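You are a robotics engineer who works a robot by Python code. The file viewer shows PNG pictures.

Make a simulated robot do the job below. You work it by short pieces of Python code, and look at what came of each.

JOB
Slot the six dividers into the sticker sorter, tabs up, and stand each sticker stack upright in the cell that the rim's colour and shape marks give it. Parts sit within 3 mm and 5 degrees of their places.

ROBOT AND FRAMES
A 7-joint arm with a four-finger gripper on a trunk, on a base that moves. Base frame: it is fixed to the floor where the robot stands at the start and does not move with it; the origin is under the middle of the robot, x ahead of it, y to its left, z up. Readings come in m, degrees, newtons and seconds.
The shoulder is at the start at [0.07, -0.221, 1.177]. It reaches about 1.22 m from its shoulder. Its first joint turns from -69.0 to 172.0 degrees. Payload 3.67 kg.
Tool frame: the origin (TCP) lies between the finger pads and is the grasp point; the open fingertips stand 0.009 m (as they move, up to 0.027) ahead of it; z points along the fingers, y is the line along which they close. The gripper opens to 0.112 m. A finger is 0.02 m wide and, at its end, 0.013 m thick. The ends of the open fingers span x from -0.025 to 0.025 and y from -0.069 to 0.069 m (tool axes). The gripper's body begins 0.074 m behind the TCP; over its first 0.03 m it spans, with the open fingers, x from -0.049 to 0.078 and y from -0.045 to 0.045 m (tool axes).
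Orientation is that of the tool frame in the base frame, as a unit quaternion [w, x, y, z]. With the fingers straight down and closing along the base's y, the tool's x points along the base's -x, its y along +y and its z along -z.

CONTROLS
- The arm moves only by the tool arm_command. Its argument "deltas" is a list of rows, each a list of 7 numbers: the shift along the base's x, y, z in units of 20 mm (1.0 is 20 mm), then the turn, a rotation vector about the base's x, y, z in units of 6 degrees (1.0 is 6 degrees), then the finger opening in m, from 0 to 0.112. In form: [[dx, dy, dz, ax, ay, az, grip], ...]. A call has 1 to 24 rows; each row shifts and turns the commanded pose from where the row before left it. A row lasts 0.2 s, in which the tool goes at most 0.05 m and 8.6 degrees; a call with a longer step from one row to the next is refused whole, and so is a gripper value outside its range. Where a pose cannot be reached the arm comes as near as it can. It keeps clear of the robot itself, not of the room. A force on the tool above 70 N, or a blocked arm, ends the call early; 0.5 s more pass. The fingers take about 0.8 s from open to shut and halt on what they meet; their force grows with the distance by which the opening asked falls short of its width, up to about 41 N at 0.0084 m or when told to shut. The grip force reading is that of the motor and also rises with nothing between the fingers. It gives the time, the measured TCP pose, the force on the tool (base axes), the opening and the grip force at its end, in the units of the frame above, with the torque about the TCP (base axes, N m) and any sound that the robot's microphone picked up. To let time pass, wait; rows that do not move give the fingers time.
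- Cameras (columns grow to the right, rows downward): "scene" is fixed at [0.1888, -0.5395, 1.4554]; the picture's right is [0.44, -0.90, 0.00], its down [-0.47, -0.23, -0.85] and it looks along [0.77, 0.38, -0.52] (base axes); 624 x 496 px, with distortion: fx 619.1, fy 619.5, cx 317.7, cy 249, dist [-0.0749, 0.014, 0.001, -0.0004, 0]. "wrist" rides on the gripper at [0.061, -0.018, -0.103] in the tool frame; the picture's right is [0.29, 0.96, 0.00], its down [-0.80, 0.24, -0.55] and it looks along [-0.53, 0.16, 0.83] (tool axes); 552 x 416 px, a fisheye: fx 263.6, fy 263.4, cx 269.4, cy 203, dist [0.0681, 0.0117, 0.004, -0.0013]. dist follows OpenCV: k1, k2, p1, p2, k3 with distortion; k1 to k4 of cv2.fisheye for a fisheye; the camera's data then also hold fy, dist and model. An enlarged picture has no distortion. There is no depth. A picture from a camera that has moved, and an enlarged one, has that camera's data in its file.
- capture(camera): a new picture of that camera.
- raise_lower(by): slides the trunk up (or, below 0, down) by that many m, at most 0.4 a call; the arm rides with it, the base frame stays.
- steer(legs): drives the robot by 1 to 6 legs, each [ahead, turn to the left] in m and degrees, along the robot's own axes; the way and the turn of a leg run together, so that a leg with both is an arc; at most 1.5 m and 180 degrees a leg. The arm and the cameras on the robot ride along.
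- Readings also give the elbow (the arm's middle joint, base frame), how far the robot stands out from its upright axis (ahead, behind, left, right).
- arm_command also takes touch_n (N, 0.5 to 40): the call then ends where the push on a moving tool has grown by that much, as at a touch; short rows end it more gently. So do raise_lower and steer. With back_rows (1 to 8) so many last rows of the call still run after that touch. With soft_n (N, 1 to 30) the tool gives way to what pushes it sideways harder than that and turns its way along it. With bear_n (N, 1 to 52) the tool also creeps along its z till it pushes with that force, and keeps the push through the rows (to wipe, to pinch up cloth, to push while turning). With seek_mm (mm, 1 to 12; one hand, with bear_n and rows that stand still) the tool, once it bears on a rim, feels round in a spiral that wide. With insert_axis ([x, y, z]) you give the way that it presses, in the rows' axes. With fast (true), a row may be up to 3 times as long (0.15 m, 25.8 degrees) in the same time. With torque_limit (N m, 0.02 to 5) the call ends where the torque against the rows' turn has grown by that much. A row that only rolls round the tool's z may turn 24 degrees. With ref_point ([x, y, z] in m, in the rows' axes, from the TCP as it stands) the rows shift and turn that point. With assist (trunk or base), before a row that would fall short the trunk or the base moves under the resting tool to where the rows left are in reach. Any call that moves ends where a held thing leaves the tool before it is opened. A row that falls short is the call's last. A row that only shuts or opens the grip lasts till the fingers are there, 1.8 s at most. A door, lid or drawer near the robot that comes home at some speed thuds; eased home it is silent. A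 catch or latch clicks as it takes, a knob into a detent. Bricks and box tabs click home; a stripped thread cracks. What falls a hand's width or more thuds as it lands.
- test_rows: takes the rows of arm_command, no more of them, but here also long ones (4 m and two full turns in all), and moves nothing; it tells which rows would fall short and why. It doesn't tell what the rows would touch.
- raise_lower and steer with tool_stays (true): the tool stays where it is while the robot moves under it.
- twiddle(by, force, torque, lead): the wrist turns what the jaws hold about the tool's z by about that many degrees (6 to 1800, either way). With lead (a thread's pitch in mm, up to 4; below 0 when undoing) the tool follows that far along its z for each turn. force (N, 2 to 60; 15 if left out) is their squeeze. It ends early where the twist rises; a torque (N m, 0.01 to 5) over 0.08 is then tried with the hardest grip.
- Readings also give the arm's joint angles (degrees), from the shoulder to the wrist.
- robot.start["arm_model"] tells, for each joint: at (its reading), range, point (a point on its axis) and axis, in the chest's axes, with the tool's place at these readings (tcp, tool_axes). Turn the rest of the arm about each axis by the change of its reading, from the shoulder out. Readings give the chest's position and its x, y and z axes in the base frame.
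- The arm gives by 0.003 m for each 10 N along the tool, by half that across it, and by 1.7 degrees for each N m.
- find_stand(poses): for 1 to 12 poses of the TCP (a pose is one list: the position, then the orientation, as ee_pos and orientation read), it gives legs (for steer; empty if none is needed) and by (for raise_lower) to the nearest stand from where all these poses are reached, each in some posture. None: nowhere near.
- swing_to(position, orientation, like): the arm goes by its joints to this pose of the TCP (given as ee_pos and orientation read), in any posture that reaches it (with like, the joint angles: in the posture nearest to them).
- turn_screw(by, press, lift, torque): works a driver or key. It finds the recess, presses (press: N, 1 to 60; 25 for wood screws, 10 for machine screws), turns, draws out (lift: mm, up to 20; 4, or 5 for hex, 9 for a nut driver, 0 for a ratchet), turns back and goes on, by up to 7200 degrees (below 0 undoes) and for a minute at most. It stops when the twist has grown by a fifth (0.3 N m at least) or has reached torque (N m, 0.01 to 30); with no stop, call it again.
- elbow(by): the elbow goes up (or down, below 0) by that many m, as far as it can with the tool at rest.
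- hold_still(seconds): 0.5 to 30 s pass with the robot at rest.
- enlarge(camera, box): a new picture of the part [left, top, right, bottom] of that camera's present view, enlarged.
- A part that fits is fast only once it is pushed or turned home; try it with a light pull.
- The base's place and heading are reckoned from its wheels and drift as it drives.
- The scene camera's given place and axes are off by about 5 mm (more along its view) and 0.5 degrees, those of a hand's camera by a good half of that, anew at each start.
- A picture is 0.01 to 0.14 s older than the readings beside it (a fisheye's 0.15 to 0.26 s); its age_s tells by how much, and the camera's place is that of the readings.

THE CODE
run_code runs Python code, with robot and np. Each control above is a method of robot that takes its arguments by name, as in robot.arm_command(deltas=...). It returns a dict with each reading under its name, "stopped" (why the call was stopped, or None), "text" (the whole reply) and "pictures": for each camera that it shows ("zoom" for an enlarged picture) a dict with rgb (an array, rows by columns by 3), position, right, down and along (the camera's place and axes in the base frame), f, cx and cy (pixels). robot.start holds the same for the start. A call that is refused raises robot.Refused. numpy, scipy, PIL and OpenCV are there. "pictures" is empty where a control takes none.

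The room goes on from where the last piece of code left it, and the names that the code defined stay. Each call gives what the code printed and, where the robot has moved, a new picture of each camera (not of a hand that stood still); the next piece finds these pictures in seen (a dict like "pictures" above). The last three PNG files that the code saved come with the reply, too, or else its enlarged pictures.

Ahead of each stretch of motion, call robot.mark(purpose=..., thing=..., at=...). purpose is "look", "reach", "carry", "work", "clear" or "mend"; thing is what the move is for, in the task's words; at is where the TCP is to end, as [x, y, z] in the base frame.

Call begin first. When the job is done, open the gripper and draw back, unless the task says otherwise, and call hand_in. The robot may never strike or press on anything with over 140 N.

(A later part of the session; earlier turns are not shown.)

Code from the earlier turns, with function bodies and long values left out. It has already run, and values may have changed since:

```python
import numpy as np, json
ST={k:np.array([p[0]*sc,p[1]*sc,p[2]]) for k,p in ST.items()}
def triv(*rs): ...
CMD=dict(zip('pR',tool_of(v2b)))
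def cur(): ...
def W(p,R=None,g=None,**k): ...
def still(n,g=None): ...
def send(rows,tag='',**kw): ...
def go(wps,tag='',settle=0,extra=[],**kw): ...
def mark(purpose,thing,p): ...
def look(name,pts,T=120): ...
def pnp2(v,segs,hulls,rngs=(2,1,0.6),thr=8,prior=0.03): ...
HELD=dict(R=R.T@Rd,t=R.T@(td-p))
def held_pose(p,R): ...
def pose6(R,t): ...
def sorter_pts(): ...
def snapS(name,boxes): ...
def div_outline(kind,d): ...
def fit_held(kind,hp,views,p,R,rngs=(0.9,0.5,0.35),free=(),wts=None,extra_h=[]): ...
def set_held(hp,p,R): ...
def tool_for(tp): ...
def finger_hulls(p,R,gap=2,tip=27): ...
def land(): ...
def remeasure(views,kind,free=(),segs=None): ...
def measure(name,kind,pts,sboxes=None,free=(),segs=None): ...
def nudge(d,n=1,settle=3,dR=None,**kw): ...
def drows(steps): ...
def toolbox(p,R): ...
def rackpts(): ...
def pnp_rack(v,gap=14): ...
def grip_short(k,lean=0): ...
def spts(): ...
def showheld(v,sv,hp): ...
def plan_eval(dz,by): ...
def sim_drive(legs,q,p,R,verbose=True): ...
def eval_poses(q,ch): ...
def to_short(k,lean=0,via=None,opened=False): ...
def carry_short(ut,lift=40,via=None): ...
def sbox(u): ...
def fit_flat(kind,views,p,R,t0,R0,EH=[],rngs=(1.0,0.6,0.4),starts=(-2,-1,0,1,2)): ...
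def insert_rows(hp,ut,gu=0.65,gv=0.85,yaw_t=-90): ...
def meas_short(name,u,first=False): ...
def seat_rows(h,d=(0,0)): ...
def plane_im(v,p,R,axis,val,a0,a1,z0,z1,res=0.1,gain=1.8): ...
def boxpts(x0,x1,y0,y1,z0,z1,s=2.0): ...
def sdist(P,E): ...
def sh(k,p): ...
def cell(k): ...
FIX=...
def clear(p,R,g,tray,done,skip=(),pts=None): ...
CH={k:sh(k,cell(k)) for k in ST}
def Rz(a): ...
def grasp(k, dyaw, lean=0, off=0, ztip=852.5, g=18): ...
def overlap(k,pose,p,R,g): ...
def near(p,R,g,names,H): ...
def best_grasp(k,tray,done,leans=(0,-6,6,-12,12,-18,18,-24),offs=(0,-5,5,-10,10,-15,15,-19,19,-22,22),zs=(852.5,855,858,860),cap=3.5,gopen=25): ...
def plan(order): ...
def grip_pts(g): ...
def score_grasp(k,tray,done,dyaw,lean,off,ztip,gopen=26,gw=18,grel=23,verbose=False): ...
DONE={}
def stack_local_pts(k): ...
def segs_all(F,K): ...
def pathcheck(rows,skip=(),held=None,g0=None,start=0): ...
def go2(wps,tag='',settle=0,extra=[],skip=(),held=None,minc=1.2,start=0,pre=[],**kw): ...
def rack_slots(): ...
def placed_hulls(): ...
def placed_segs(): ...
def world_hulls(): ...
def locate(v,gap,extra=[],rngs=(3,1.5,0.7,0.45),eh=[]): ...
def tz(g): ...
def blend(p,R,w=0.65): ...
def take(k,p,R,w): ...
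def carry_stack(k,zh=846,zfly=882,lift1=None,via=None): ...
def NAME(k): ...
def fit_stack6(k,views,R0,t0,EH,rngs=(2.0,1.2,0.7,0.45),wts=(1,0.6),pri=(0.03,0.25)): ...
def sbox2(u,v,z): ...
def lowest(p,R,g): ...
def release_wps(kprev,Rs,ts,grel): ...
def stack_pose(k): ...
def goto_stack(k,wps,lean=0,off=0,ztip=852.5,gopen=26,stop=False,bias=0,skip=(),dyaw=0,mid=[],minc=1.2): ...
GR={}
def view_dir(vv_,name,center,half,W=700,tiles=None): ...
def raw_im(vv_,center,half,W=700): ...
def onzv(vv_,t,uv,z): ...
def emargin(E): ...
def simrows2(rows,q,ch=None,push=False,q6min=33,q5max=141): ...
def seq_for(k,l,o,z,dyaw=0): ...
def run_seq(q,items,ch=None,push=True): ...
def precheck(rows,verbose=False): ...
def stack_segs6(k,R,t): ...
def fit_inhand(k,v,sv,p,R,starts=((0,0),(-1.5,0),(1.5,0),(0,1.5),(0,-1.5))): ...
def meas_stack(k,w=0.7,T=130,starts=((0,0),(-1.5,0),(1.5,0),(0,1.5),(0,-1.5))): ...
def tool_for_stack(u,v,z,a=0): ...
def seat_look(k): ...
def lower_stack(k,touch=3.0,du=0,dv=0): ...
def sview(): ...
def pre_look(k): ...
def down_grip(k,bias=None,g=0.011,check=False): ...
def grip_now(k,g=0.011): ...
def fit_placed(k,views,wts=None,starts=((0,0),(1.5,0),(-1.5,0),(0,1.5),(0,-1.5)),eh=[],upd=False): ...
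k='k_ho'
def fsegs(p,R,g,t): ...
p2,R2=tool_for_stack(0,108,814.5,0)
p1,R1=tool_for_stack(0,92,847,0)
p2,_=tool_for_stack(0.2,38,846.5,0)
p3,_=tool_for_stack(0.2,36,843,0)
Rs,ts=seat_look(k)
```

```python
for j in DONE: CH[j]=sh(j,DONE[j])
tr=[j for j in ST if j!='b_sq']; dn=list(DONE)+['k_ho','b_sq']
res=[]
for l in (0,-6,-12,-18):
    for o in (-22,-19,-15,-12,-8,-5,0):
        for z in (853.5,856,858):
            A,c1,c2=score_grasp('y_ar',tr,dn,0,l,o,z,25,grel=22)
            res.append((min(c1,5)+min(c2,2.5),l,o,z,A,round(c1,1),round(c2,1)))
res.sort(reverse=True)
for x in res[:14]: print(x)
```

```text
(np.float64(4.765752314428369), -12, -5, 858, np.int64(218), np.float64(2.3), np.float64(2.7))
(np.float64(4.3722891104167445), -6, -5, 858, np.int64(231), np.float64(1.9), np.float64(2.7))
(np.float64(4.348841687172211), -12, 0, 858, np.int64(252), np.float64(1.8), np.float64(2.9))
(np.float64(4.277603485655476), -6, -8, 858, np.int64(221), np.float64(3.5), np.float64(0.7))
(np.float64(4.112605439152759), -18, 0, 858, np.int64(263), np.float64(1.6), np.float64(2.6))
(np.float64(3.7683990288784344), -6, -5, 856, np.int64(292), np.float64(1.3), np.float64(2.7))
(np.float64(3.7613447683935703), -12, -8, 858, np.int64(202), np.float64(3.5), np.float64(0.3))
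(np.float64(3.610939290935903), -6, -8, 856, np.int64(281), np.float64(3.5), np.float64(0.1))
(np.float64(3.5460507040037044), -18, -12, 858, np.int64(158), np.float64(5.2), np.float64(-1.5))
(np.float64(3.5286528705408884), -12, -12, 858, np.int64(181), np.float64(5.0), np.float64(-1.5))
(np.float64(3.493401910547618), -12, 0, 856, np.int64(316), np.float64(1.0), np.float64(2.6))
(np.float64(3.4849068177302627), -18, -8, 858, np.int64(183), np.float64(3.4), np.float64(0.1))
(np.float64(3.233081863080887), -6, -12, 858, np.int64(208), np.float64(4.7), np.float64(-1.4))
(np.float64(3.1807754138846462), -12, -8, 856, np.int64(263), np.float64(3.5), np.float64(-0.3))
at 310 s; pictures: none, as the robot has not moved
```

```python
def scan(k,tr,dn,leans,offs,zs,Amin=70,n=8,gopen=25):
    res=[]
    for l in leans:
        for o in offs:
            for z in zs:
                p0=ST[k]; a=p0[2]-180 if p0[2]>60 else p0[2]; pose=[p0[0],p0[1],a]
                if overlap(k,pose,*grasp(k,0,l,o,z)(pose),18)<Amin: continue
                A,c1,c2=score_grasp(k,tr,dn,0,l,o,z,gopen,grel=22)
                res.append((round(float(min(c1,5.5)+min(c2,3)+min(A,200)*0.005-abs(l)*0.02),2),l,o,z,int(A),round(float(c1),1),round(float(c2),1)))
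    res.sort(reverse=True)
    for x in res[:n]: print(k,x)
dn=list(DONE)+['k_ho']
scan('y_ar',[j for j in ST if j!='b_sq'],dn+['b_sq'],(0,-6,-12),(-15,-12,-10,-8,-5,0),(858,860,862,863.5))
print()
scan('y_ar',list(ST),dn,(0,-6,-12),(-15,-12,-10,-8,-5,0),(858,860,862,863.5))
print()
scan('b_sq',list(ST),dn,(0,),(-15,-10,-5,0,5),(853.5,855,857))
```

```text
y_ar (7.54, -6, -8, 863.5, 76, 4.6, 2.7)
y_ar (7.12, -6, -10, 863.5, 74, 5.1, 1.8)
y_ar (6.78, -12, 0, 862, 136, 3.3, 3.1)
y_ar (6.66, -6, -8, 862, 110, 3.6, 2.6)
y_ar (6.59, -12, 0, 863.5, 98, 3.3, 3.1)
y_ar (6.57, -12, -5, 862, 105, 3.6, 2.7)
y_ar (6.37, -6, -10, 862, 114, 5.1, 0.9)
y_ar (6.07, -6, -12, 863.5, 79, 6.6, 0.3)

y_ar (7.4, -6, -8, 863.5, 76, 4.1, 3.1)
y_ar (6.87, -12, -5, 862, 105, 3.6, 3.1)
y_ar (6.78, -12, 0, 862, 136, 3.3, 3.1)
y_ar (6.66, -6, -8, 862, 110, 3.6, 2.6)
y_ar (6.59, -12, 0, 863.5, 98, 3.3, 3.1)
y_ar (6.23, -12, -5, 860, 159, 2.7, 3.1)
y_ar (6.03, -12, 0, 860, 190, 2.3, 3.1)
y_ar (5.93, -6, -8, 860, 165, 3.5, 1.7)

b_sq (7.63, 0, 0, 857, 280, 13.7, 1.1)
b_sq (7.63, 0, 0, 855, 360, 13.1, 1.1)
b_sq (7.63, 0, 0, 853.5, 400, 12.7, 1.1)
b_sq (7.63, 0, -5, 857, 245, 18.1, 1.1)
b_sq (7.63, 0, -10, 857, 210, 22.9, 1.1)
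b_sq (7.63, 0, -10, 855, 270, 22.3, 1.1)
b_sq (7.63, 0, -10, 853.5, 300, 22.0, 1.1)
b_sq (7.62, 0, -5, 855, 315, 17.5, 1.1)
at 310 s; pictures: none, as the robot has not moved
```

```python
for l,o,z in [(-6,-8,863),(-8,-7,862.5),(-8,-8,863),(-10,-6,862.5),(-12,-5,862)]:
    score_grasp('y_ar',list(ST),dn,0,l,o,z,25,grel=22,verbose=True)
print(FIX.keys())
```

```text
y_ar dyaw 0 lean -6 off -8 ztip 863 open 25 area 86 pick [('b_sq', 4.1), ('wallR', 4.9), ('g_ho', 6.4)] place [('y_sq@', 3.1), ('b_ar@', 3.1), ('tabb1', 10.5)]
y_ar dyaw 0 lean -8 off -7 ztip 862.5 open 25 area 95 pick [('g_ho', 4.3), ('b_sq', 5.0), ('wallR', 7.6)] place [('y_sq@', 3.1), ('b_ar@', 3.4), ('tabb1', 9.1)]
y_ar dyaw 0 lean -8 off -8 ztip 863 open 25 area 81 pick [('b_sq', 3.8), ('g_ho', 6.3), ('wallR', 8.6)] place [('b_ar@', 2.8), ('y_sq@', 3.1), ('tabb1', 9.6)]
y_ar dyaw 0 lean -10 off -6 ztip 862.5 open 25 area 89 pick [('g_ho', 3.5), ('b_sq', 5.1), ('wallR', 10.3)] place [('y_sq@', 3.1), ('b_ar@', 4.0), ('tabb1', 8.3)]
y_ar dyaw 0 lean -12 off -5 ztip 862 open 25 area 105 pick [('g_ho', 3.6), ('b_sq', 5.5), ('wallR', 13.1)] place [('y_sq@', 3.1), ('b_ar@', 4.4), ('tabb1', 6.9)]
dict_keys(['rack', 'wallR', 'wallB', 'shelf', 'poster', 'bracket', 'sorter', 'tabg1', 'tabg2', 'tabb2', 'tabb4', 'tabb1', 'tabb3'])
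at 310 s; pictures: none, as the robot has not moved
```

```python
k='y_ar'
score_grasp('y_ar',list(ST),dn,0,-10,-7,862.5,25,grel=22,verbose=True)
wps=release_wps('k_ho',Rs,ts,25)
r=goto_stack(k,wps,lean=-10,off=-7,ztip=862.5,gopen=25,stop=True,bias=0)
v=pre_look(k)
print(GR['p'],CMD['p'])
```

```text
y_ar dyaw 0 lean -10 off -7 ztip 862.5 open 25 area 89 pick [('g_ho', 4.2), ('b_sq', 5.0), ('wallR', 11.3)] place [('y_sq@', 3.1), ('b_ar@', 3.1), ('tabb1', 8.3)]
t 310.8 b [ 12.5  36.  897.5] yaw,lean,tilt [0.03 0.1  0.05] F [0.3 0.3 0.7] T [ 0.04 -0.05  0.01] gap 0.0253 0.1 elb [-101. -340. 1404.] q [ 153   58  -14   91  126   52 -101] stop None ['mean force: [-0.27, 0.15, 0.34]']
   est [ 14.7  37.  897.6] [0.01 0.06 0.01] est-read [2.2 1.  0.1]
   path [('r_ho@', (9.2, 3)), ('g_ho', (10.2, 6)), ('wallR', (11.3, 6)), ('y_ar', (11.4, 6)), ('b_sq', (12.0, 6))]
   elbow margin [105. 105.] end [ -95. -270. 1351.] joint margin 16.0
t 314.0 b [153.4 101.8 905.2] yaw,lean,tilt [ 1.32 -9.91 -0.12] F [0.3 1.  0.3] T [-0.05  0.04  0.02] gap 0.0253 0.0 elb [-103. -272. 1360.] q [ 137   57   -2   69  126   54 -110] stop None ['mean force: [0.01, 0.09, 0.13]']
   est [155.2 100.6 906.2] [  1.48 -10.     0.  ] est-read [ 1.9 -1.2  1. ]
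y_ar pre n 859 inl 796 med 0.06 tool [155.11 101.04 907.01] [ 1.3  -9.8  -0.01] vis-est [-0.14  0.49  0.85] [-0.18  0.2  -0.01] vis-read [ 1.7 -0.7  1.8]
[155.2418 100.5593 888.2035] [155.1464 100.8989 906.7572]
at 314 s; pictures: scene, wrist, a1.png
```

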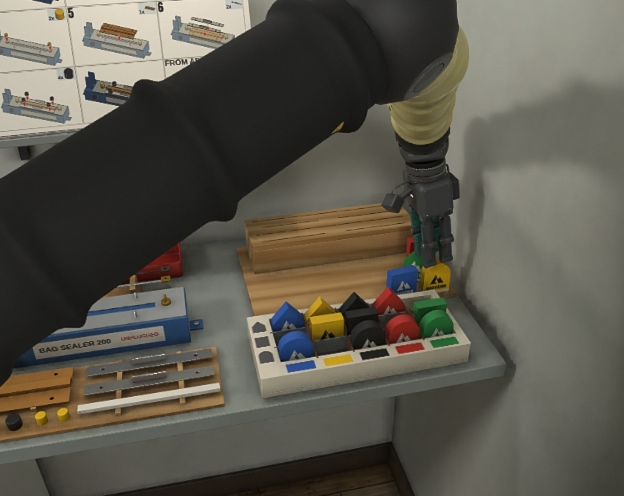

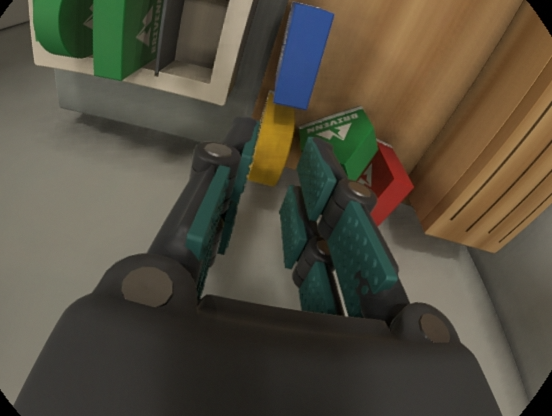

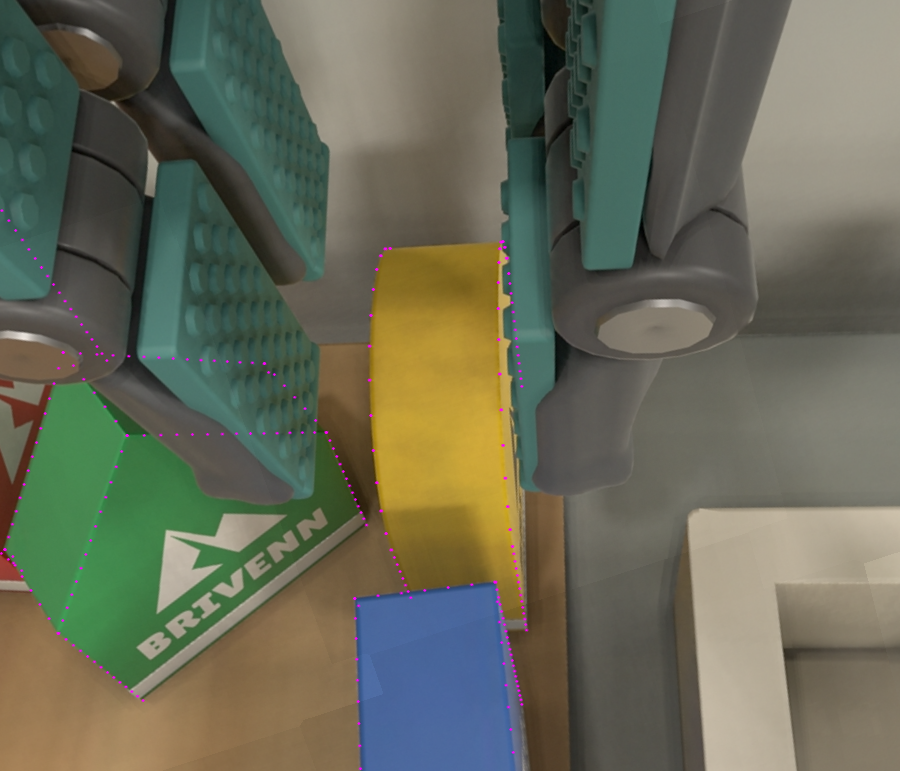

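```python
down_grip(k)
p=CMD['p'].copy()
r=carry_stack(k, zh=844, zfly=882, via=[W(p+[-4,-8,76],step=0.022,rad=0.008)])
v,sv,Rs,ts=meas_stack(k)
```

```text
path [('g_ho', (4.2, 4)), ('b_sq', (5.0, 4)), ('wallR', (11.3, 0)), ('sorter', (20.0, 4)), ('r_sq', (45.5, 4))]
   elbow margin [119. 119.] end [ -83. -268. 1344.] joint margin 33.0
t 316.2 b [153.2  98.7 886.6] yaw,lean,tilt [ 1.31 -9.87 -0.22] F [ 0.  -0.3  0.1] T [-0.01  0.01  0.  ] gap 0.0253 0.1 elb [-100. -271. 1355.] q [ 135   57   -2   69  125   53 -109] stop None []
   est [155.2 100.6 888.2] [  1.48 -10.    -0.  ] est-read [2.1 1.8 1.6]
t 317.7 b [153.9 100.6 886.5] yaw,lean,tilt [ 1.68 -9.77 -0.14] F [-0.3 -0.2  1.5] T [-0.03 -0.01 -0.05] gap 0.0179 28.4 elb [ -99. -268. 1352.] q [ 135   58   -1   69  125   53 -110] stop None ['mean force: [-0.26, -0.04, 0.44]']
   est [155.2 100.6 888.2] [  1.48 -10.    -0.  ] est-read [1.3 0.  1.7]
   path [('h:k_ar@', (5.7, 13)), ('h:divb3', (6.0, 13)), ('h:divb1', (6.0, 13)), ('h:b_ar@', (6.4, 13)), ('h:r_ho@', (7.0, 7))]
   elbow margin [109. 109.] end [-144. -355. 1501.] joint margin 3.0
t 322.0 b [-69.  -38.5 922.9] yaw,lean,tilt [  0.29 -10.22  -0.09] F [-0.2 -0.4  0.1] T [ 0.01  0.02 -0.01] gap 0.0179 28.7 elb [-191. -317. 1527.] q [158  40 -28 113 121  32 -87] stop None ['mean force: [-0.04, 0.06, -0.69]']
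   est [-67.5 -36.  924.2] [  0. -10.  -0.] est-read [1.5 2.5 1.3]
y_ar n 1000 inl 942 med 0.044 tool [-67.82 -37.91 923.98] [  0.32 -10.19  -0.  ] vis-est [-0.29 -1.91 -0.22] [ 0.32 -0.19 -0.  ] vis-read [1.2 0.6 1.1]
  stack y_ar [-55.22 -38.17 843.86] rot [-0.85 -0.04  0.28] x [-0.95  0.11  0.15  0.57  0.85 -0.1 ] score 216 [107, 205] in tool [ 1.8 -0.3 81.1]
at 322 s; pictures: scene, wrist, a1.png
```

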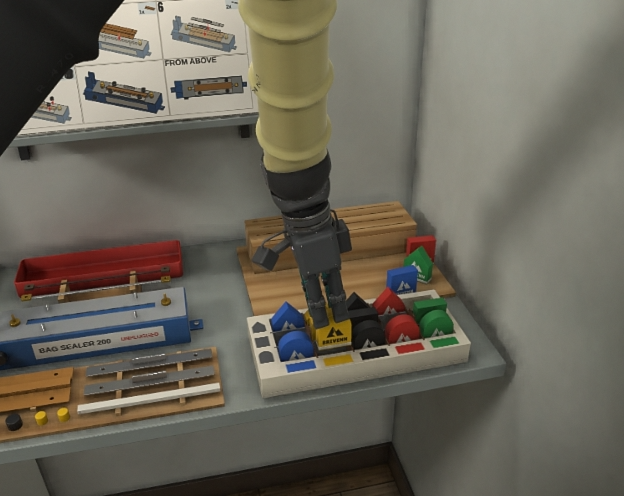

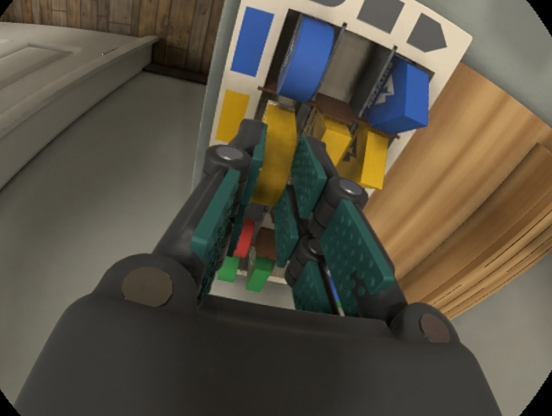

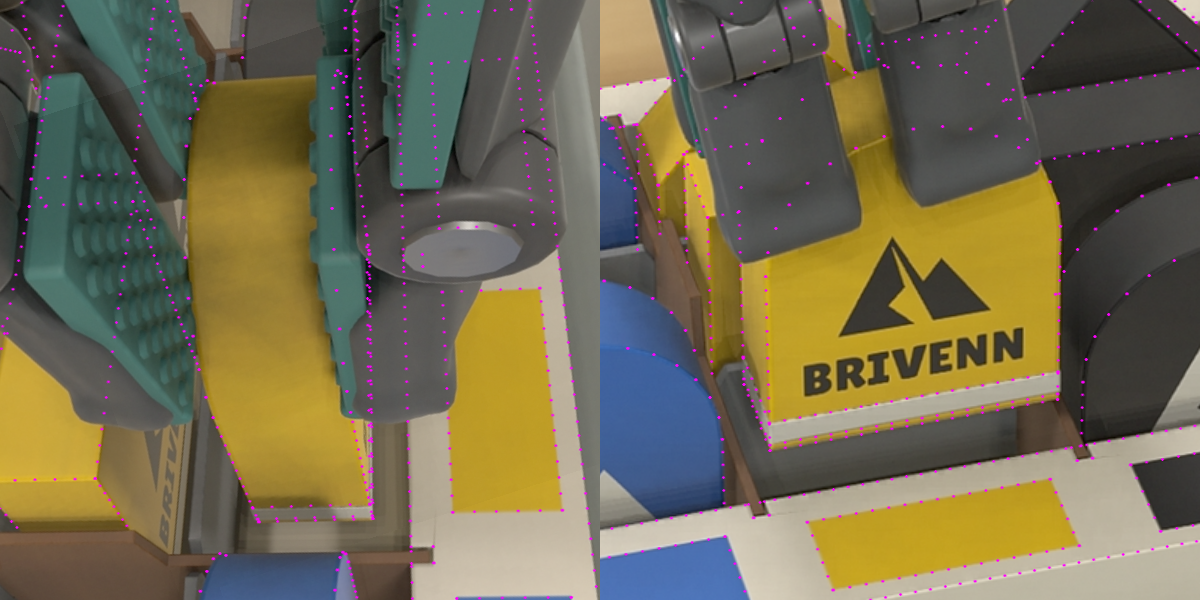

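```python
r,ts=lower_stack(k,du=0.4,dv=-0.6); Rs,ts=seat_look(k); sview()
print([clear(CMD['p'],CMD['R'],g,[],list(DONE))[1] for g in (18,22)])
```

```text
path [('h:divb3', (1.6, 8)), ('h:divb1', (2.4, 8)), ('b_ar@', (2.8, 8)), ('h:k_ar@', (5.1, 0)), ('y_sq@', (5.4, 8))]
   elbow margin [209. 184.] end [-167. -310. 1494.] joint margin 12.0
t 324.6 b [-69.7 -37.5 887.6] yaw,lean,tilt [ -0.22 -10.12  -0.09] F [-0.1  0.2  0. ] T [0.   0.   0.01] gap 0.0179 28.2 elb [-189. -291. 1508.] q [154  41 -27 112 120  29 -84] stop stopped in row 11: the force on the tool changed by as much as was asked; the commanded pose now lies on the row's line, as far along as the tool got []
   est [-68.4 -35.9 889.1] [ -0.22 -10.12  -0.09] est-read [1.3 1.6 1.5]
   stack est [-55.9 -36.1 809. ]
y_ar seat n 915 inl 856 med 0.047 tool [-67.73 -36.34 888.12] [-0.2  -9.94 -0.08] vis-est [ 0.66 -0.49 -0.98] [0.03 0.18 0.01] vis-read [2.  1.1 0.5]
  seated y_ar [-55.5 -36.6 807.9] [-0.8  0.2 -0.2]
[[('b_ar@', 2.9), ('y_sq@', 5.4), ('tabb1', 8.4)], [('b_ar@', 2.9), ('y_sq@', 3.4), ('tabb1', 8.3)]]
at 325 s; pictures: scene, wrist, a1.png
```

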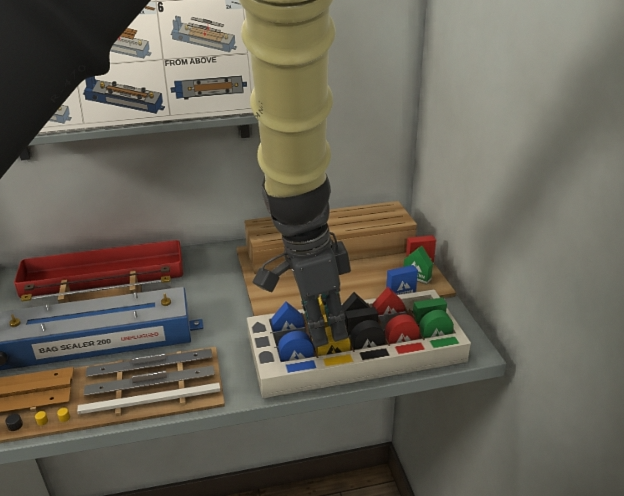

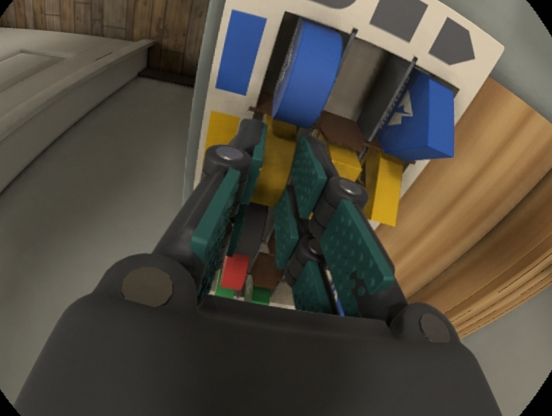

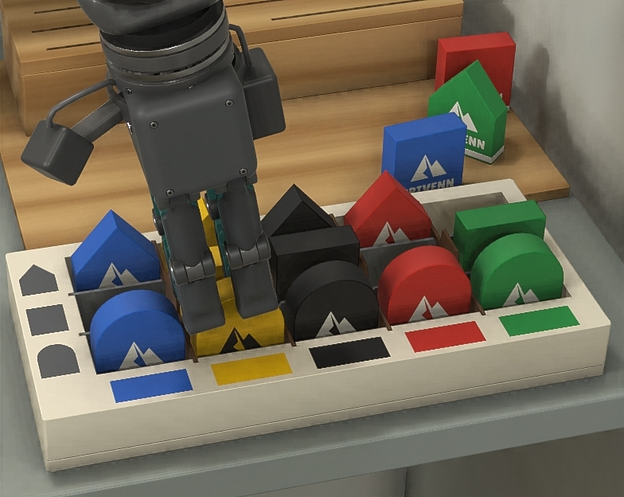

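```python
k='b_sq'
wps=release_wps('y_ar',Rs,ts,22)
r=goto_stack(k,wps,lean=0,off=0,ztip=855.5,gopen=30)
r=carry_stack(k, zh=854, zfly=882)
v,sv,Rs,ts=meas_stack(k)
FH=finger_hulls(CMD['p'],CMD['R'],18,tz(18))+[stack_segs6(k,Rs,ts)[1]]
for j in ['b_ho','b_ar']:
    try: fit_placed(j,[v,snapS('s',[sbox2(DONE[j][0],DONE[j][1],850)])],eh=FH,upd=True)
    except Exception as e: print(j,e)
```

```text
t 325.4 b [-69.6 -38.1 887.3] yaw,lean,tilt [ -0.22 -10.12  -0.09] F [0.4 0.3 0.7] T [-0.01 -0.01 -0.03] gap 0.0216 0.1 elb [-189. -291. 1508.] q [154  41 -27 112 120  29 -84] stop None ['mean force: [-0.05, 0.05, -0.29]']
   est [-67.8 -36.3 888.2] [-0.2  -9.95 -0.08] est-read [1.8 1.8 0.9]
   path [('r_ho@', (9.2, 6)), ('k_ho@', (9.2, 5)), ('y_ho@', (14.5, 3)), ('y_ar@', (17.1, 2)), ('sorter', (17.3, 10))]
   elbow margin [123. 120.] end [ -93. -274. 1337.] joint margin 12.0
t 329.5 b [101.   98.7 880.8] yaw,lean,tilt [ 6.9  -0.04  0.11] F [1.5 0.3 3.1] T [ 0.01 -0.03  0.03] gap 0.0181 28.2 elb [ -95. -274. 1346.] q [ 135   58    0   70  133   57 -119] stop None ['mean force: [0.14, 0.0, 0.18]']
   est [103.2  97.9 881.6] [ 6.92  0.   -0.  ] est-read [ 2.1 -0.9  0.8]
   path [('h:tabb1', (4.2, 12)), ('h:y_sq@', (5.8, 11)), ('h:k_ho@', (7.5, 6)), ('h:y_ho@', (7.5, 8)), ('h:b_ho@', (8.2, 9))]
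   elbow margin [111. 111.] end [-137. -343. 1485.] joint margin 7.0
t 333.5 b [-113.5   -2.2  926.2] yaw,lean,tilt [ 0.03  0.05 -0.1 ] F [-0.6 -0.1 -0.5] T [0.01 0.01 0.02] gap 0.0181 28.5 elb [-149. -346. 1486.] q [160  48 -20 109 127  43 -91] stop None ['mean force: [0.18, -0.13, -0.66]']
   est [-112.     0.   927.6] [ 0.  0. -0.] est-read [1.5 2.2 1.4]
b_sq n 909 inl 787 med 0.029 tool [-111.42   -0.85  926.16] [ 0.12  0.16 -0.02] vis-est [ 0.58 -0.85 -1.44] [ 0.12  0.16 -0.02] vis-read [ 2.   1.3 -0. ]
  stack b_sq [-112.15   -1.49  853.06] rot [-0.8   0.12  0.1 ] x [ 0.57 -0.5  -0.04  0.1   0.82  0.02] score 227 [100, 212] in tool [ 0.5 -0.7 73.1]
b_ho was [-111.3   36.3    0.1] fit [-111.    36.5   -0.1] off [1.  0.5] 1.1 score 116 [126, 37]
b_ar was [-112.4  -34.5   -0.2] fit [-112.4  -34.6   -0.2] off [-0.4  1.4] 1.5 score 206 [147, 120]
at 334 s; pictures: scene, wrist, a1.png
```

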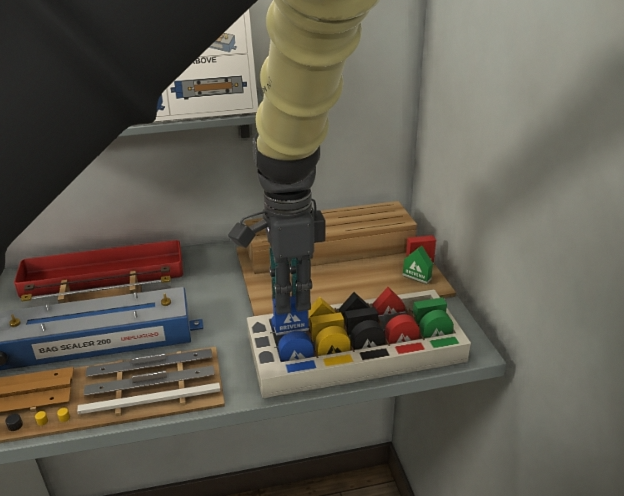

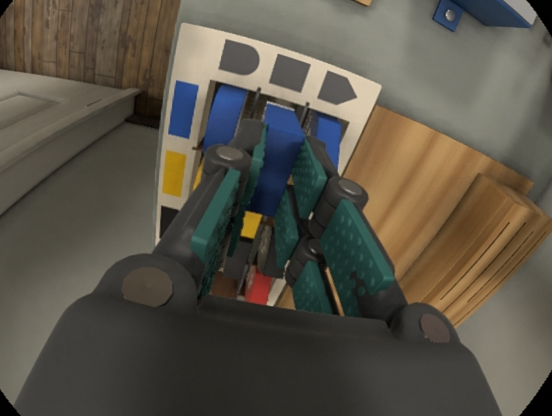

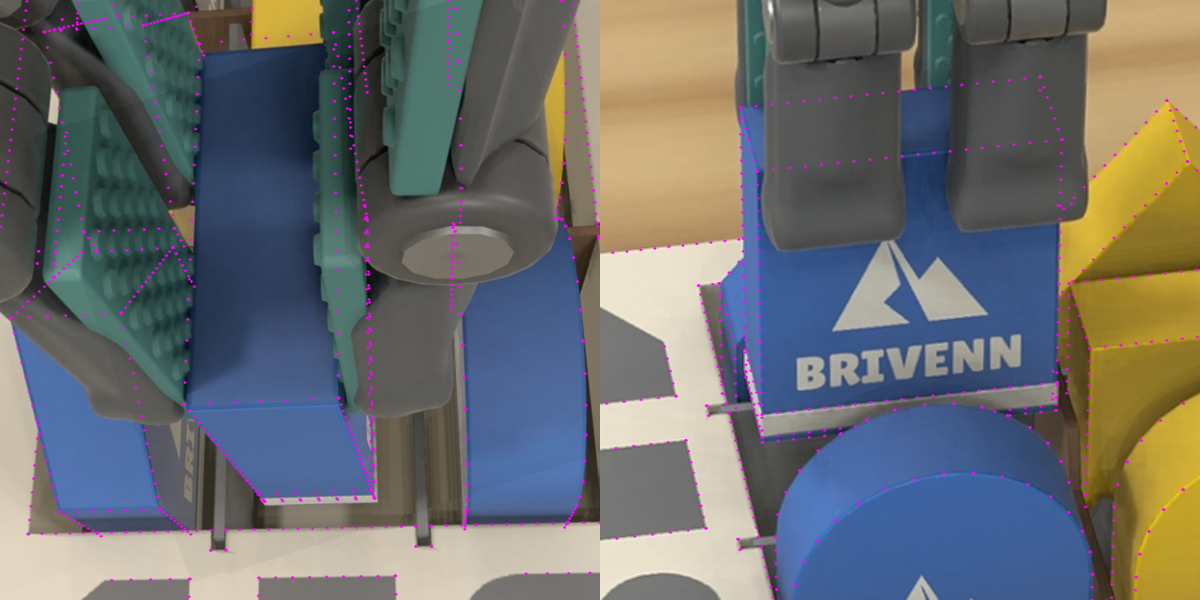

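```python
r,ts=lower_stack(k,du=0.2,dv=0.0); Rs,ts=seat_look(k); sview()
print([clear(CMD['p'],CMD['R'],g,[],list(DONE))[1] for g in (18,22)])
for j in DONE: CH[j]=sh(j,DONE[j])
dn=list(DONE)+['b_sq']
scan('g_ho',list(ST),dn,(-12,-18,-24,-28),(-15,-10,-5,0,10,15,19),(853.5,857,860,863),n=8)
print()
scan('r_sq',list(ST),dn,(-12,-18,-24,-28),(-15,-10,-5,0,5,10,15),(852.5,855,857),n=8)
```

```text
path [('h:tabb1', (1.8, 7)), ('h:divb1', (1.8, 10)), ('h:wall2', (2.2, 10)), ('b_ar@', (3.9, 10)), ('b_ho@', (4.5, 6))]
   elbow margin [153. 153.] end [-137. -318. 1461.] joint margin 10.0
t 336.5 b [-112.9    1.8  881.4] yaw,lean,tilt [ 0.03  0.05 -0.1 ] F [-0.1 -0.  -0.8] T [-0.02 -0.01 -0.02] gap 0.0181 28.9 elb [-141. -317. 1466.] q [155  49 -19 108 125  39 -90] stop stopped in row 12: the force on the tool changed by as much as was asked; the commanded pose now lies on the row's line, as far along as the tool got []
   est [-111.6    3.4  882.9] [ 0.03  0.05 -0.1 ] est-read [1.3 1.6 1.5]
   stack est [-112.2    2.9  809.8]
b_sq seat n 791 inl 734 med 0.031 tool [-110.74    2.04  882.81] [ 0.11  0.18 -0.03] vis-est [ 0.82 -1.4  -0.09] [0.08 0.13 0.07] vis-read [2.1 0.2 1.4]
  seated b_sq [-111.5    1.4  809.7] [-0.8  0.1  0.1]
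[[('b_ho@', 2.8), ('y_sq@', 4.6), ('b_ar@', 5.3)], [('b_ho@', 0.8), ('b_ar@', 3.3), ('y_sq@', 4.6)]]
g_ho (8.94, -28, 19, 863, 249, 6.4, 4.0)
g_ho (8.94, -28, 19, 860, 317, 6.4, 3.9)
g_ho (8.94, -28, 19, 857, 392, 5.9, 3.9)
g_ho (8.91, -28, 15, 863, 254, 5.5, 4.0)
g_ho (8.41, -28, 19, 853.5, 464, 5.0, 3.7)
g_ho (8.24, -28, 15, 860, 314, 4.8, 3.9)
g_ho (7.56, -28, 15, 857, 362, 4.1, 3.9)
g_ho (7.26, -24, 15, 863, 234, 3.7, 4.0)

r_sq (5.23, -18, 5, 857, 294, 2.7, 1.9)
r_sq (4.78, -18, 5, 855, 370, 2.3, 1.9)
r_sq (4.51, -24, 5, 857, 320, 2.1, 1.9)
r_sq (4.34, -18, 5, 852.5, 468, 1.8, 1.9)
r_sq (3.93, -24, 5, 855, 395, 1.5, 1.9)
r_sq (3.79, -28, 5, 857, 340, 1.4, 1.9)
r_sq (3.78, -24, 5, 852.5, 491, 1.4, 1.9)
r_sq (3.78, -28, 5, 855, 408, 1.4, 1.9)
at 336 s; pictures: scene, wrist, a1.png
```

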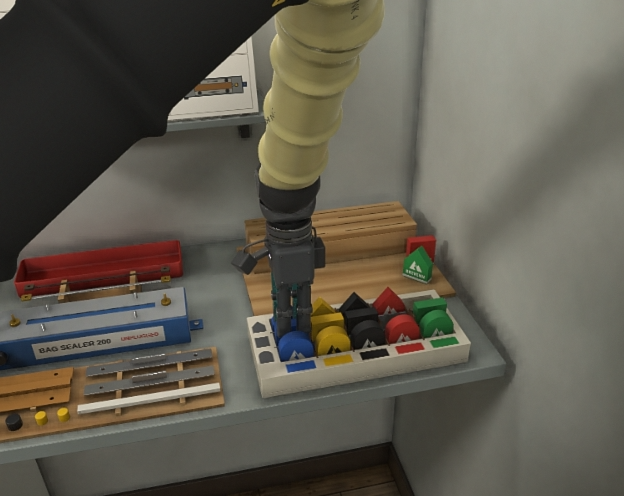

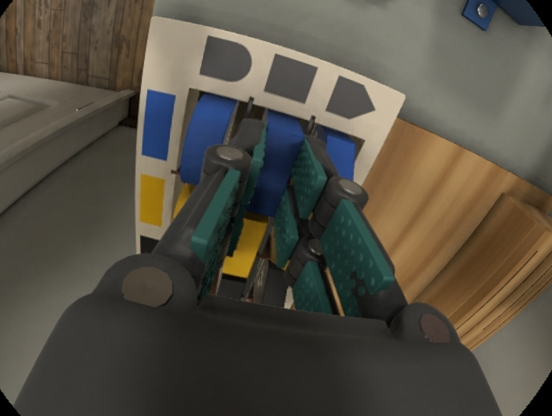

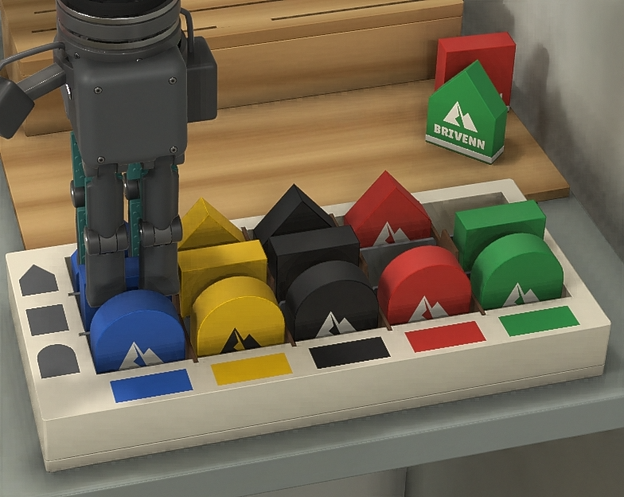

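```python
for l,o,z in [(-24,15,860),(-26,17,860),(-26,15,861),(-28,17,860),(-22,12,863),(-20,5,863)]:
    score_grasp('g_ho',list(ST),dn,0,l,o,z,25,grel=22,verbose=True)
tr=['r_sq']; dn2=dn+['g_ho']
scan('r_sq',tr,dn2,(-10,-14,-18,-22),(-15,-10,-5,0,5,10),(852.5,855,857),n=8)
print(FIX['wallR'])
```

```text
g_ho dyaw 0 lean -24 off 15 ztip 860 open 25 area 292 pick [('wallR', 3.7), ('r_sq', 5.8), ('rack', 36.7)] place [('g_sq@', 3.9), ('sorter', 11.8), ('tabb2', 13.5)]
g_ho dyaw 0 lean -26 off 17 ztip 860 open 25 area 308 pick [('wallR', 5.1), ('r_sq', 6.4), ('rack', 37.1)] place [('g_sq@', 3.9), ('sorter', 11.0), ('tabb2', 14.5)]
g_ho dyaw 0 lean -26 off 15 ztip 861 open 25 area 283 pick [('r_sq', 5.6), ('wallR', 6.4), ('rack', 35.6)] place [('g_sq@', 3.9), ('sorter', 12.0), ('tabb2', 13.4)]
g_ho dyaw 0 lean -28 off 17 ztip 860 open 25 area 323 pick [('r_sq', 5.6), ('wallR', 7.7), ('rack', 36.1)] place [('g_sq@', 3.9), ('sorter', 10.2), ('tabb2', 14.3)]
g_ho dyaw 0 lean -22 off 12 ztip 863 open 25 area 200 pick [('wallR', 3.1), ('r_sq', 5.0), ('rack', 38.5)] place [('g_sq@', 4.0), ('tabb2', 12.8), ('sorter', 15.6)]
g_ho dyaw 0 lean -20 off 5 ztip 863 open 25 area 80 pick [('r_sq', 1.6), ('wallR', 5.1), ('rack', 38.0)] place [('g_sq@', 4.1), ('tabb2', 7.8), ('r_ho@', 15.0)]
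r_sq (8.04, -18, 0, 857, 275, 9.6, 1.9)
r_sq (7.83, -18, 0, 855, 351, 9.6, 1.7)
r_sq (7.62, -22, 5, 857, 309, 5.2, 1.9)
r_sq (7.62, -22, 5, 855, 386, 5.2, 1.9)
r_sq (7.61, -22, 5, 852.5, 485, 5.2, 1.9)
r_sq (7.34, -18, 0, 852.5, 444, 9.6, 1.2)
r_sq (7.29, -22, 0, 857, 282, 10.2, 1.2)
r_sq (7.11, -18, 5, 857, 294, 4.6, 1.9)
[[   -0.    -0.    -1.     0.]
 [   -0.    -0.    -1.     0.]
 [    0.    -1.     0.  -600.]
 [    0.    -1.     0.  -600.]
 [    1.    -0.    -0.  -400.]
 [    1.    -0.    -0.  -400.]
 [   -1.    -0.    -0.   209.]
 [   -1.    -0.    -0.   209.]
 [    0.     1.    -0.  -500.]
 [    0.     1.    -0.  -500.]
 [   -0.    -0.     1. -2000.]
 [   -0.    -0.     1. -2000.]]
at 336 s; pictures: none, as the robot has not moved
```

```python
r=send(drows([[-0.2,-1.0,-1.2]])+still(1),'set')
Rs,ts=held_pose(CMD['p'],CMD['R']); print(ts)
k='g_ho'
wps=release_wps('b_sq',Rs,ts,21.8)
r=goto_stack(k,wps,lean=-26,off=15,ztip=861,gopen=25.5,stop=True,bias=0,minc=0.9)
v=pre_look(k)
print(GR['p'],CMD['p'])
```

```text
t 337.0 b [-113.5   -0.8  880.6] yaw,lean,tilt [ 0.13 -0.12 -0.56] F [0.6 0.8 3.1] T [ 0.16 -0.07 -0.01] gap 0.0181 28.7 elb [-137. -317. 1466.] q [155  49 -19 109 125  38 -89] stop None []
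   est [-111.     1.2  881.6] [ 0.1   0.17 -0.04] est-read [2.4 2.  1. ]
[-111.7632    0.5585  808.5226]
t 337.9 b [-113.8    0.   880.5] yaw,lean,tilt [ 0.13 -0.01 -0.51] F [ 0.3  0.2 -0.2] T [ 0.02 -0.01 -0.01] gap 0.0217 0.1 elb [-139. -323. 1464.] q [155  49 -19 109 125  38 -89] stop None ['mean force: [0.16, -0.15, 0.38]']
   est [-111.     1.2  881.6] [ 0.1   0.17 -0.04] est-read [2.8 1.1 1.1]
   path [('b_ho@', (4.8, 2)), ('g_ho', (5.0, 11)), ('wallR', (6.4, 11)), ('y_ho@', (9.3, 4)), ('k_ho@', (10.4, 6))]
   elbow margin [155. 155.] end [-188. -121. 1320.] joint margin 13.0
t 341.5 b [151.5 143.2 908.9] yaw,lean,tilt [-48.49 -26.39  -0.1 ] F [0.5 0.1 0. ] T [-0.03 -0.01  0.  ] gap 0.0254 0.1 elb [-184. -126. 1315.] q [116  41  -6  50 139  68 -66] stop None ['mean force: [-0.09, -0.07, -0.04]']
   est [154.7 143.4 912.5] [-48.21 -26.     0.  ] est-read [3.2 0.2 3.6]
g_ho pre n 1040 inl 968 med 0.069 tool [151.15 144.53 913.48] [-48.43 -26.48  -0.02] vis-est [-3.57  1.15  0.95] [-0.22 -0.48 -0.02] vis-read [-0.3  1.4  4.6]
[154.715  143.3857 884.4585] [152.219  144.1895 913.1972]
at 342 s; pictures: scene, wrist, a1.png
```

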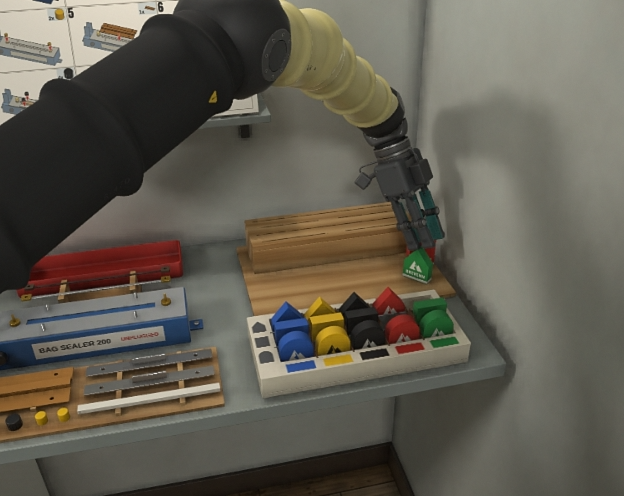

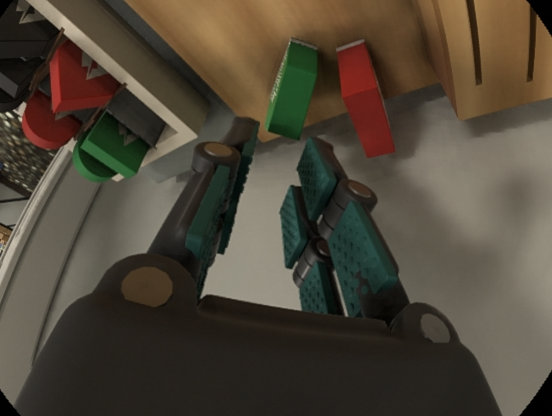

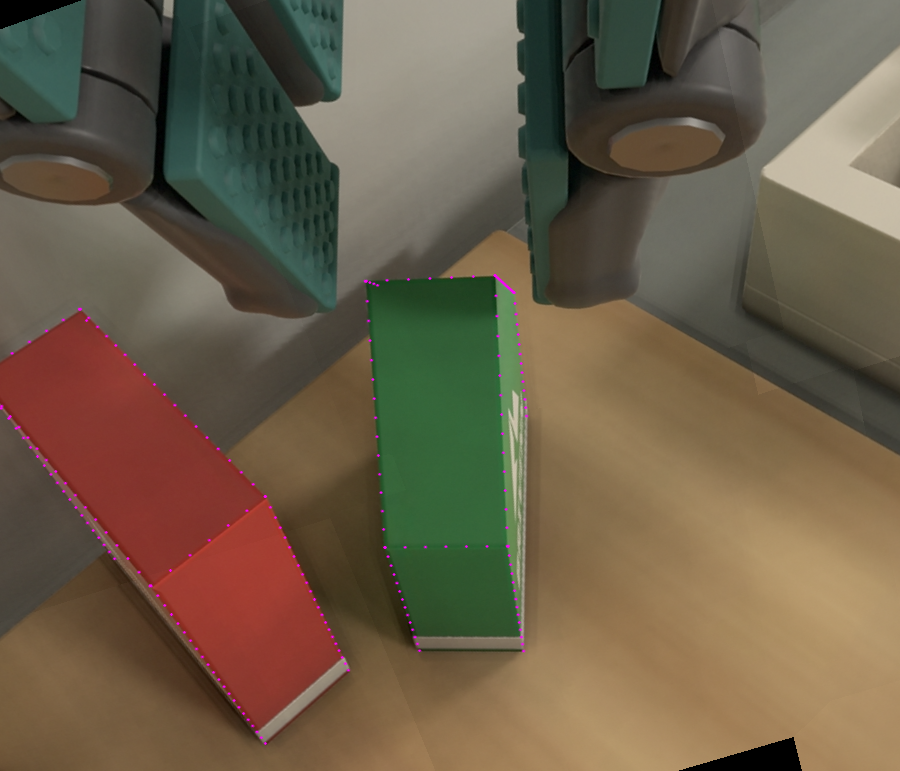

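```python
down_grip(k)
p=CMD['p'].copy()
mark('carry',NAME(k),tool_for_stack(112,36,808)[0])
p2,R2=tool_for_stack(114,70,849,0); p3,_=tool_for_stack(112,37,848,0); p4,_=tool_for_stack(112,36,843.5,0)
r=go2([W(p+[0,0,10],step=0.008),W(p+[-8,-8,38],step=0.02,rad=0.008),W(p2,R2,step=0.03,astep=8.4,rad=0.01),W(p3,R2,step=0.02,rad=0.003),W(p4,R2,step=0.005)],'carry',settle=3,held=k,start=1)
v,sv,Rs,ts=meas_stack(k)
```

```text
path [('r_sq', (5.3, 6)), ('wallR', (6.4, 6)), ('sorter', (35.5, 6)), ('rack', (35.6, 6)), ('r_ho@', (66.2, 6))]
   elbow margin [281. 281.] end [-181. -119. 1298.] joint margin 24.0
t 344.0 b [153.8 142.2 882.3] yaw,lean,tilt [-48.37 -25.99   0.05] F [ 0.1  0.9 -0.4] T [-0.   -0.06  0.01] gap 0.0254 0.0 elb [-180. -121. 1297.] q [114  42  -5  49 139  67 -66] stop None []
   est [154.7 143.4 884.5] [-48.21 -26.    -0.  ] est-read [0.9 1.2 2.2]
t 345.3 b [153.9 141.3 882.5] yaw,lean,tilt [-48.29 -25.88  -0.01] F [-0.2 -0.1  0.4] T [-0.02  0.01 -0.01] gap 0.0186 24.6 elb [-178. -122. 1300.] q [114  42  -5  49 139  67 -66] stop None ['mean force: [-0.09, 0.09, 0.21]']
   est [154.7 143.4 884.5] [-48.21 -26.    -0.  ] est-read [0.9 2.1 2. ]
   path [('h:r_ho@', (4.4, 10)), ('h:wall3', (5.5, 10)), ('h:divb2', (5.5, 10)), ('h:wall1', (7.0, 10)), ('wallR', (7.7, 1))]
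   elbow margin [194. 194.] end [-160. -258. 1455.] joint margin 24.0
t 348.5 b [115.7  35.3 917.8] yaw,lean,tilt [ -0.37 -26.11   0.01] F [ 0.4 -0.3 -1.3] T [ 0.02  0.02 -0.01] gap 0.0179 24.2 elb [-165. -257. 1458.] q [145  45 -24  90 111  36 -86] stop None ['mean force: [-0.17, -0.05, -0.33]']
   est [115.6  36.  920. ] [ -0. -26.  -0.] est-read [-0.2  0.7  2.2]
g_ho n 583 inl 550 med 0.045 tool [116.8   34.91 919.  ] [ -0.33 -26.02   0.04] vis-est [ 1.24 -1.09 -0.96] [-0.33 -0.02  0.04] vis-read [ 1.1 -0.4  1.2]
  stack g_ho [112.92  34.79 843.46] rot [-0.65  0.43  0.58] x [-0.45 -0.7   0.45  0.74  0.14 -1.11] score 272 [217, 182] in tool [36.6 -0.1 66.2]
at 349 s; pictures: scene, wrist, a1.png
```

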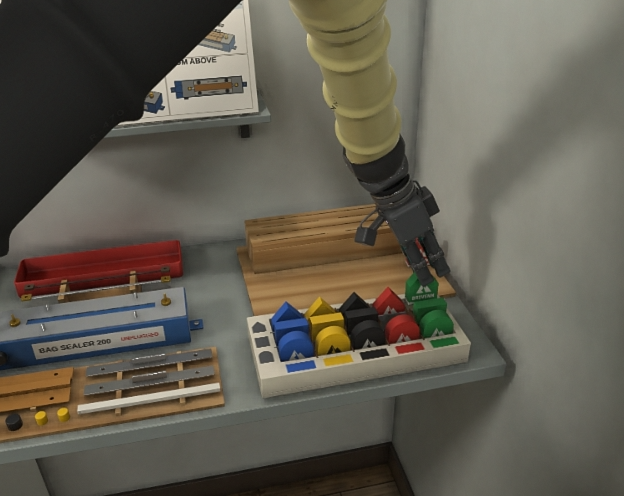

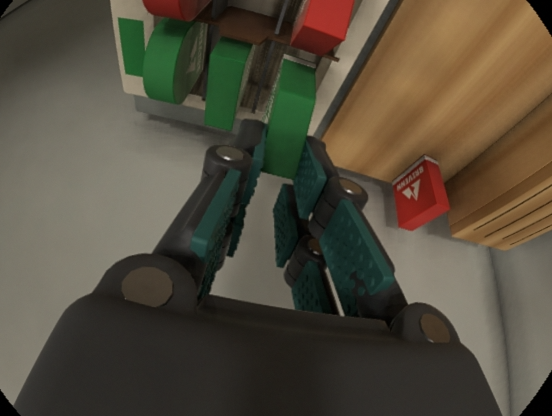

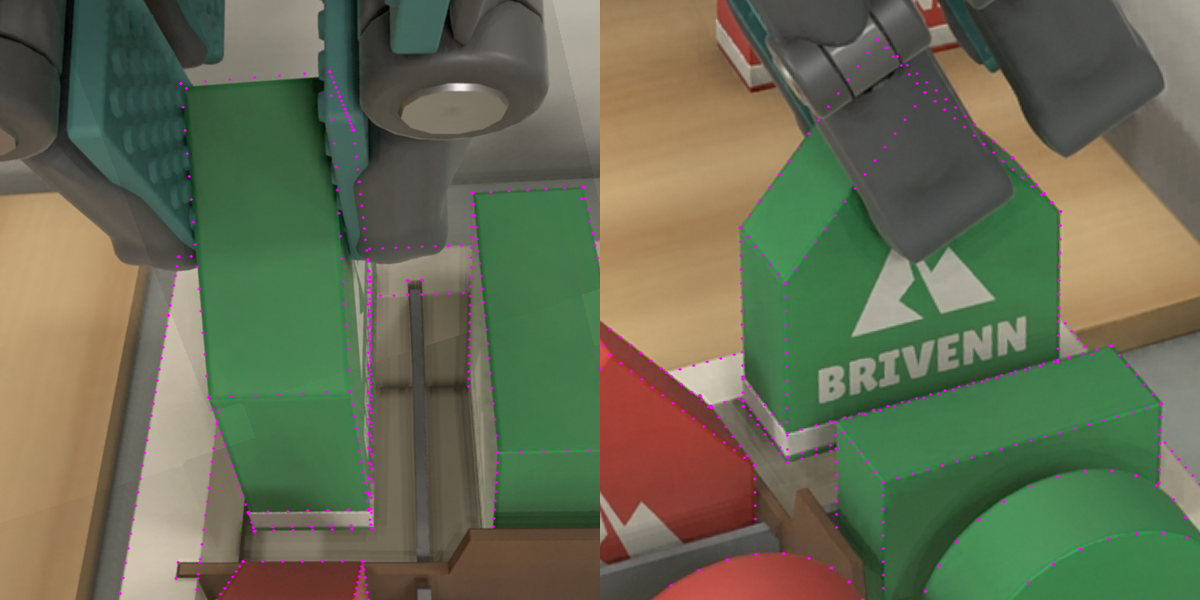

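```python
FH=finger_hulls(CMD['p'],CMD['R'],18,tz(18))+[stack_segs6(k,Rs,ts)[1]]
for j in ['g_sq','g_ar','r_ho']:
    fit_placed(j,[v],eh=FH); fit_placed(j,[v,snapS('s',[sbox2(DONE[j][0],DONE[j][1],850)])],eh=FH,upd=True)
r,ts=lower_stack(k,du=0.2,dv=-0.2); Rs,ts=seat_look(k); sview()
print([clear(CMD['p'],CMD['R'],g,[],list(DONE))[1] for g in (18,23)])
```

```text
g_sq was [113.8  -1.5   0.6] fit [113.9  -1.6   0.4] off [ 1.9 -1.6] 2.4 score 184 [246]
g_sq was [113.8  -1.5   0.6] fit [113.9  -1.6   0.4] off [ 1.9 -1.6] 2.4 score 275 [243, 152]
g_ar was [111.4 -37.2   0.1] fit [110.9 -36.8   0.1] off [-1.1 -0.8] 1.4 score 139 [210]
g_ar was [111.4 -37.2   0.1] fit [111.2 -36.9   0.3] off [-0.8 -0.9] 1.3 score 196 [207, 100]
r_ho was [57.6 35.8  0. ] fit [57.6 35.8  0.1] off [ 1.6 -0.2] 1.6 score 148 [178]
r_ho was [57.6 35.8  0. ] fit [57.7 35.8  0.2] off [ 1.7 -0.2] 1.7 score 261 [179, 153]
   path [('h:wall3', (1.7, 2)), ('h:divb2', (2.2, 8)), ('h:r_ho@', (4.4, 0)), ('g_sq@', (5.3, 8)), ('h:divg1', (7.2, 0))]
   elbow margin [200. 200.] end [-161. -234. 1435.] joint margin 26.0
t 351.2 b [112.8  35.7 882.1] yaw,lean,tilt [ -1.   -26.42   0.24] F [-0.4  0.7  0.3] T [-0.01 -0.   -0.03] gap 0.0179 24.3 elb [-162. -235. 1438.] q [141  44 -22  89 110  33 -82] stop stopped in row 11: the force on the tool changed by as much as was asked; the commanded pose now lies on the row's line, as far along as the tool got []
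   est [114.1  37.3 883.6] [ -1.   -26.42   0.24] est-read [1.3 1.6 1.5]
   stack est [110.7  37.  808. ]
g_ho seat n 661 inl 606 med 0.049 tool [115.66  35.88 883.93] [ -1.1  -26.39   0.22] vis-est [ 1.59 -1.42  0.33] [-0.1   0.02 -0.02] vis-read [2.9 0.2 1.8]
  seated g_ho [112.3  35.6 808.4] [-0.8  0.1 -0.3]
[[('g_sq@', 5.3), ('sorter', 11.3), ('tabb2', 13.0)], [('g_sq@', 2.9), ('sorter', 11.2), ('tabb2', 13.0)]]
at 351 s; pictures: scene, wrist, a1.png
```

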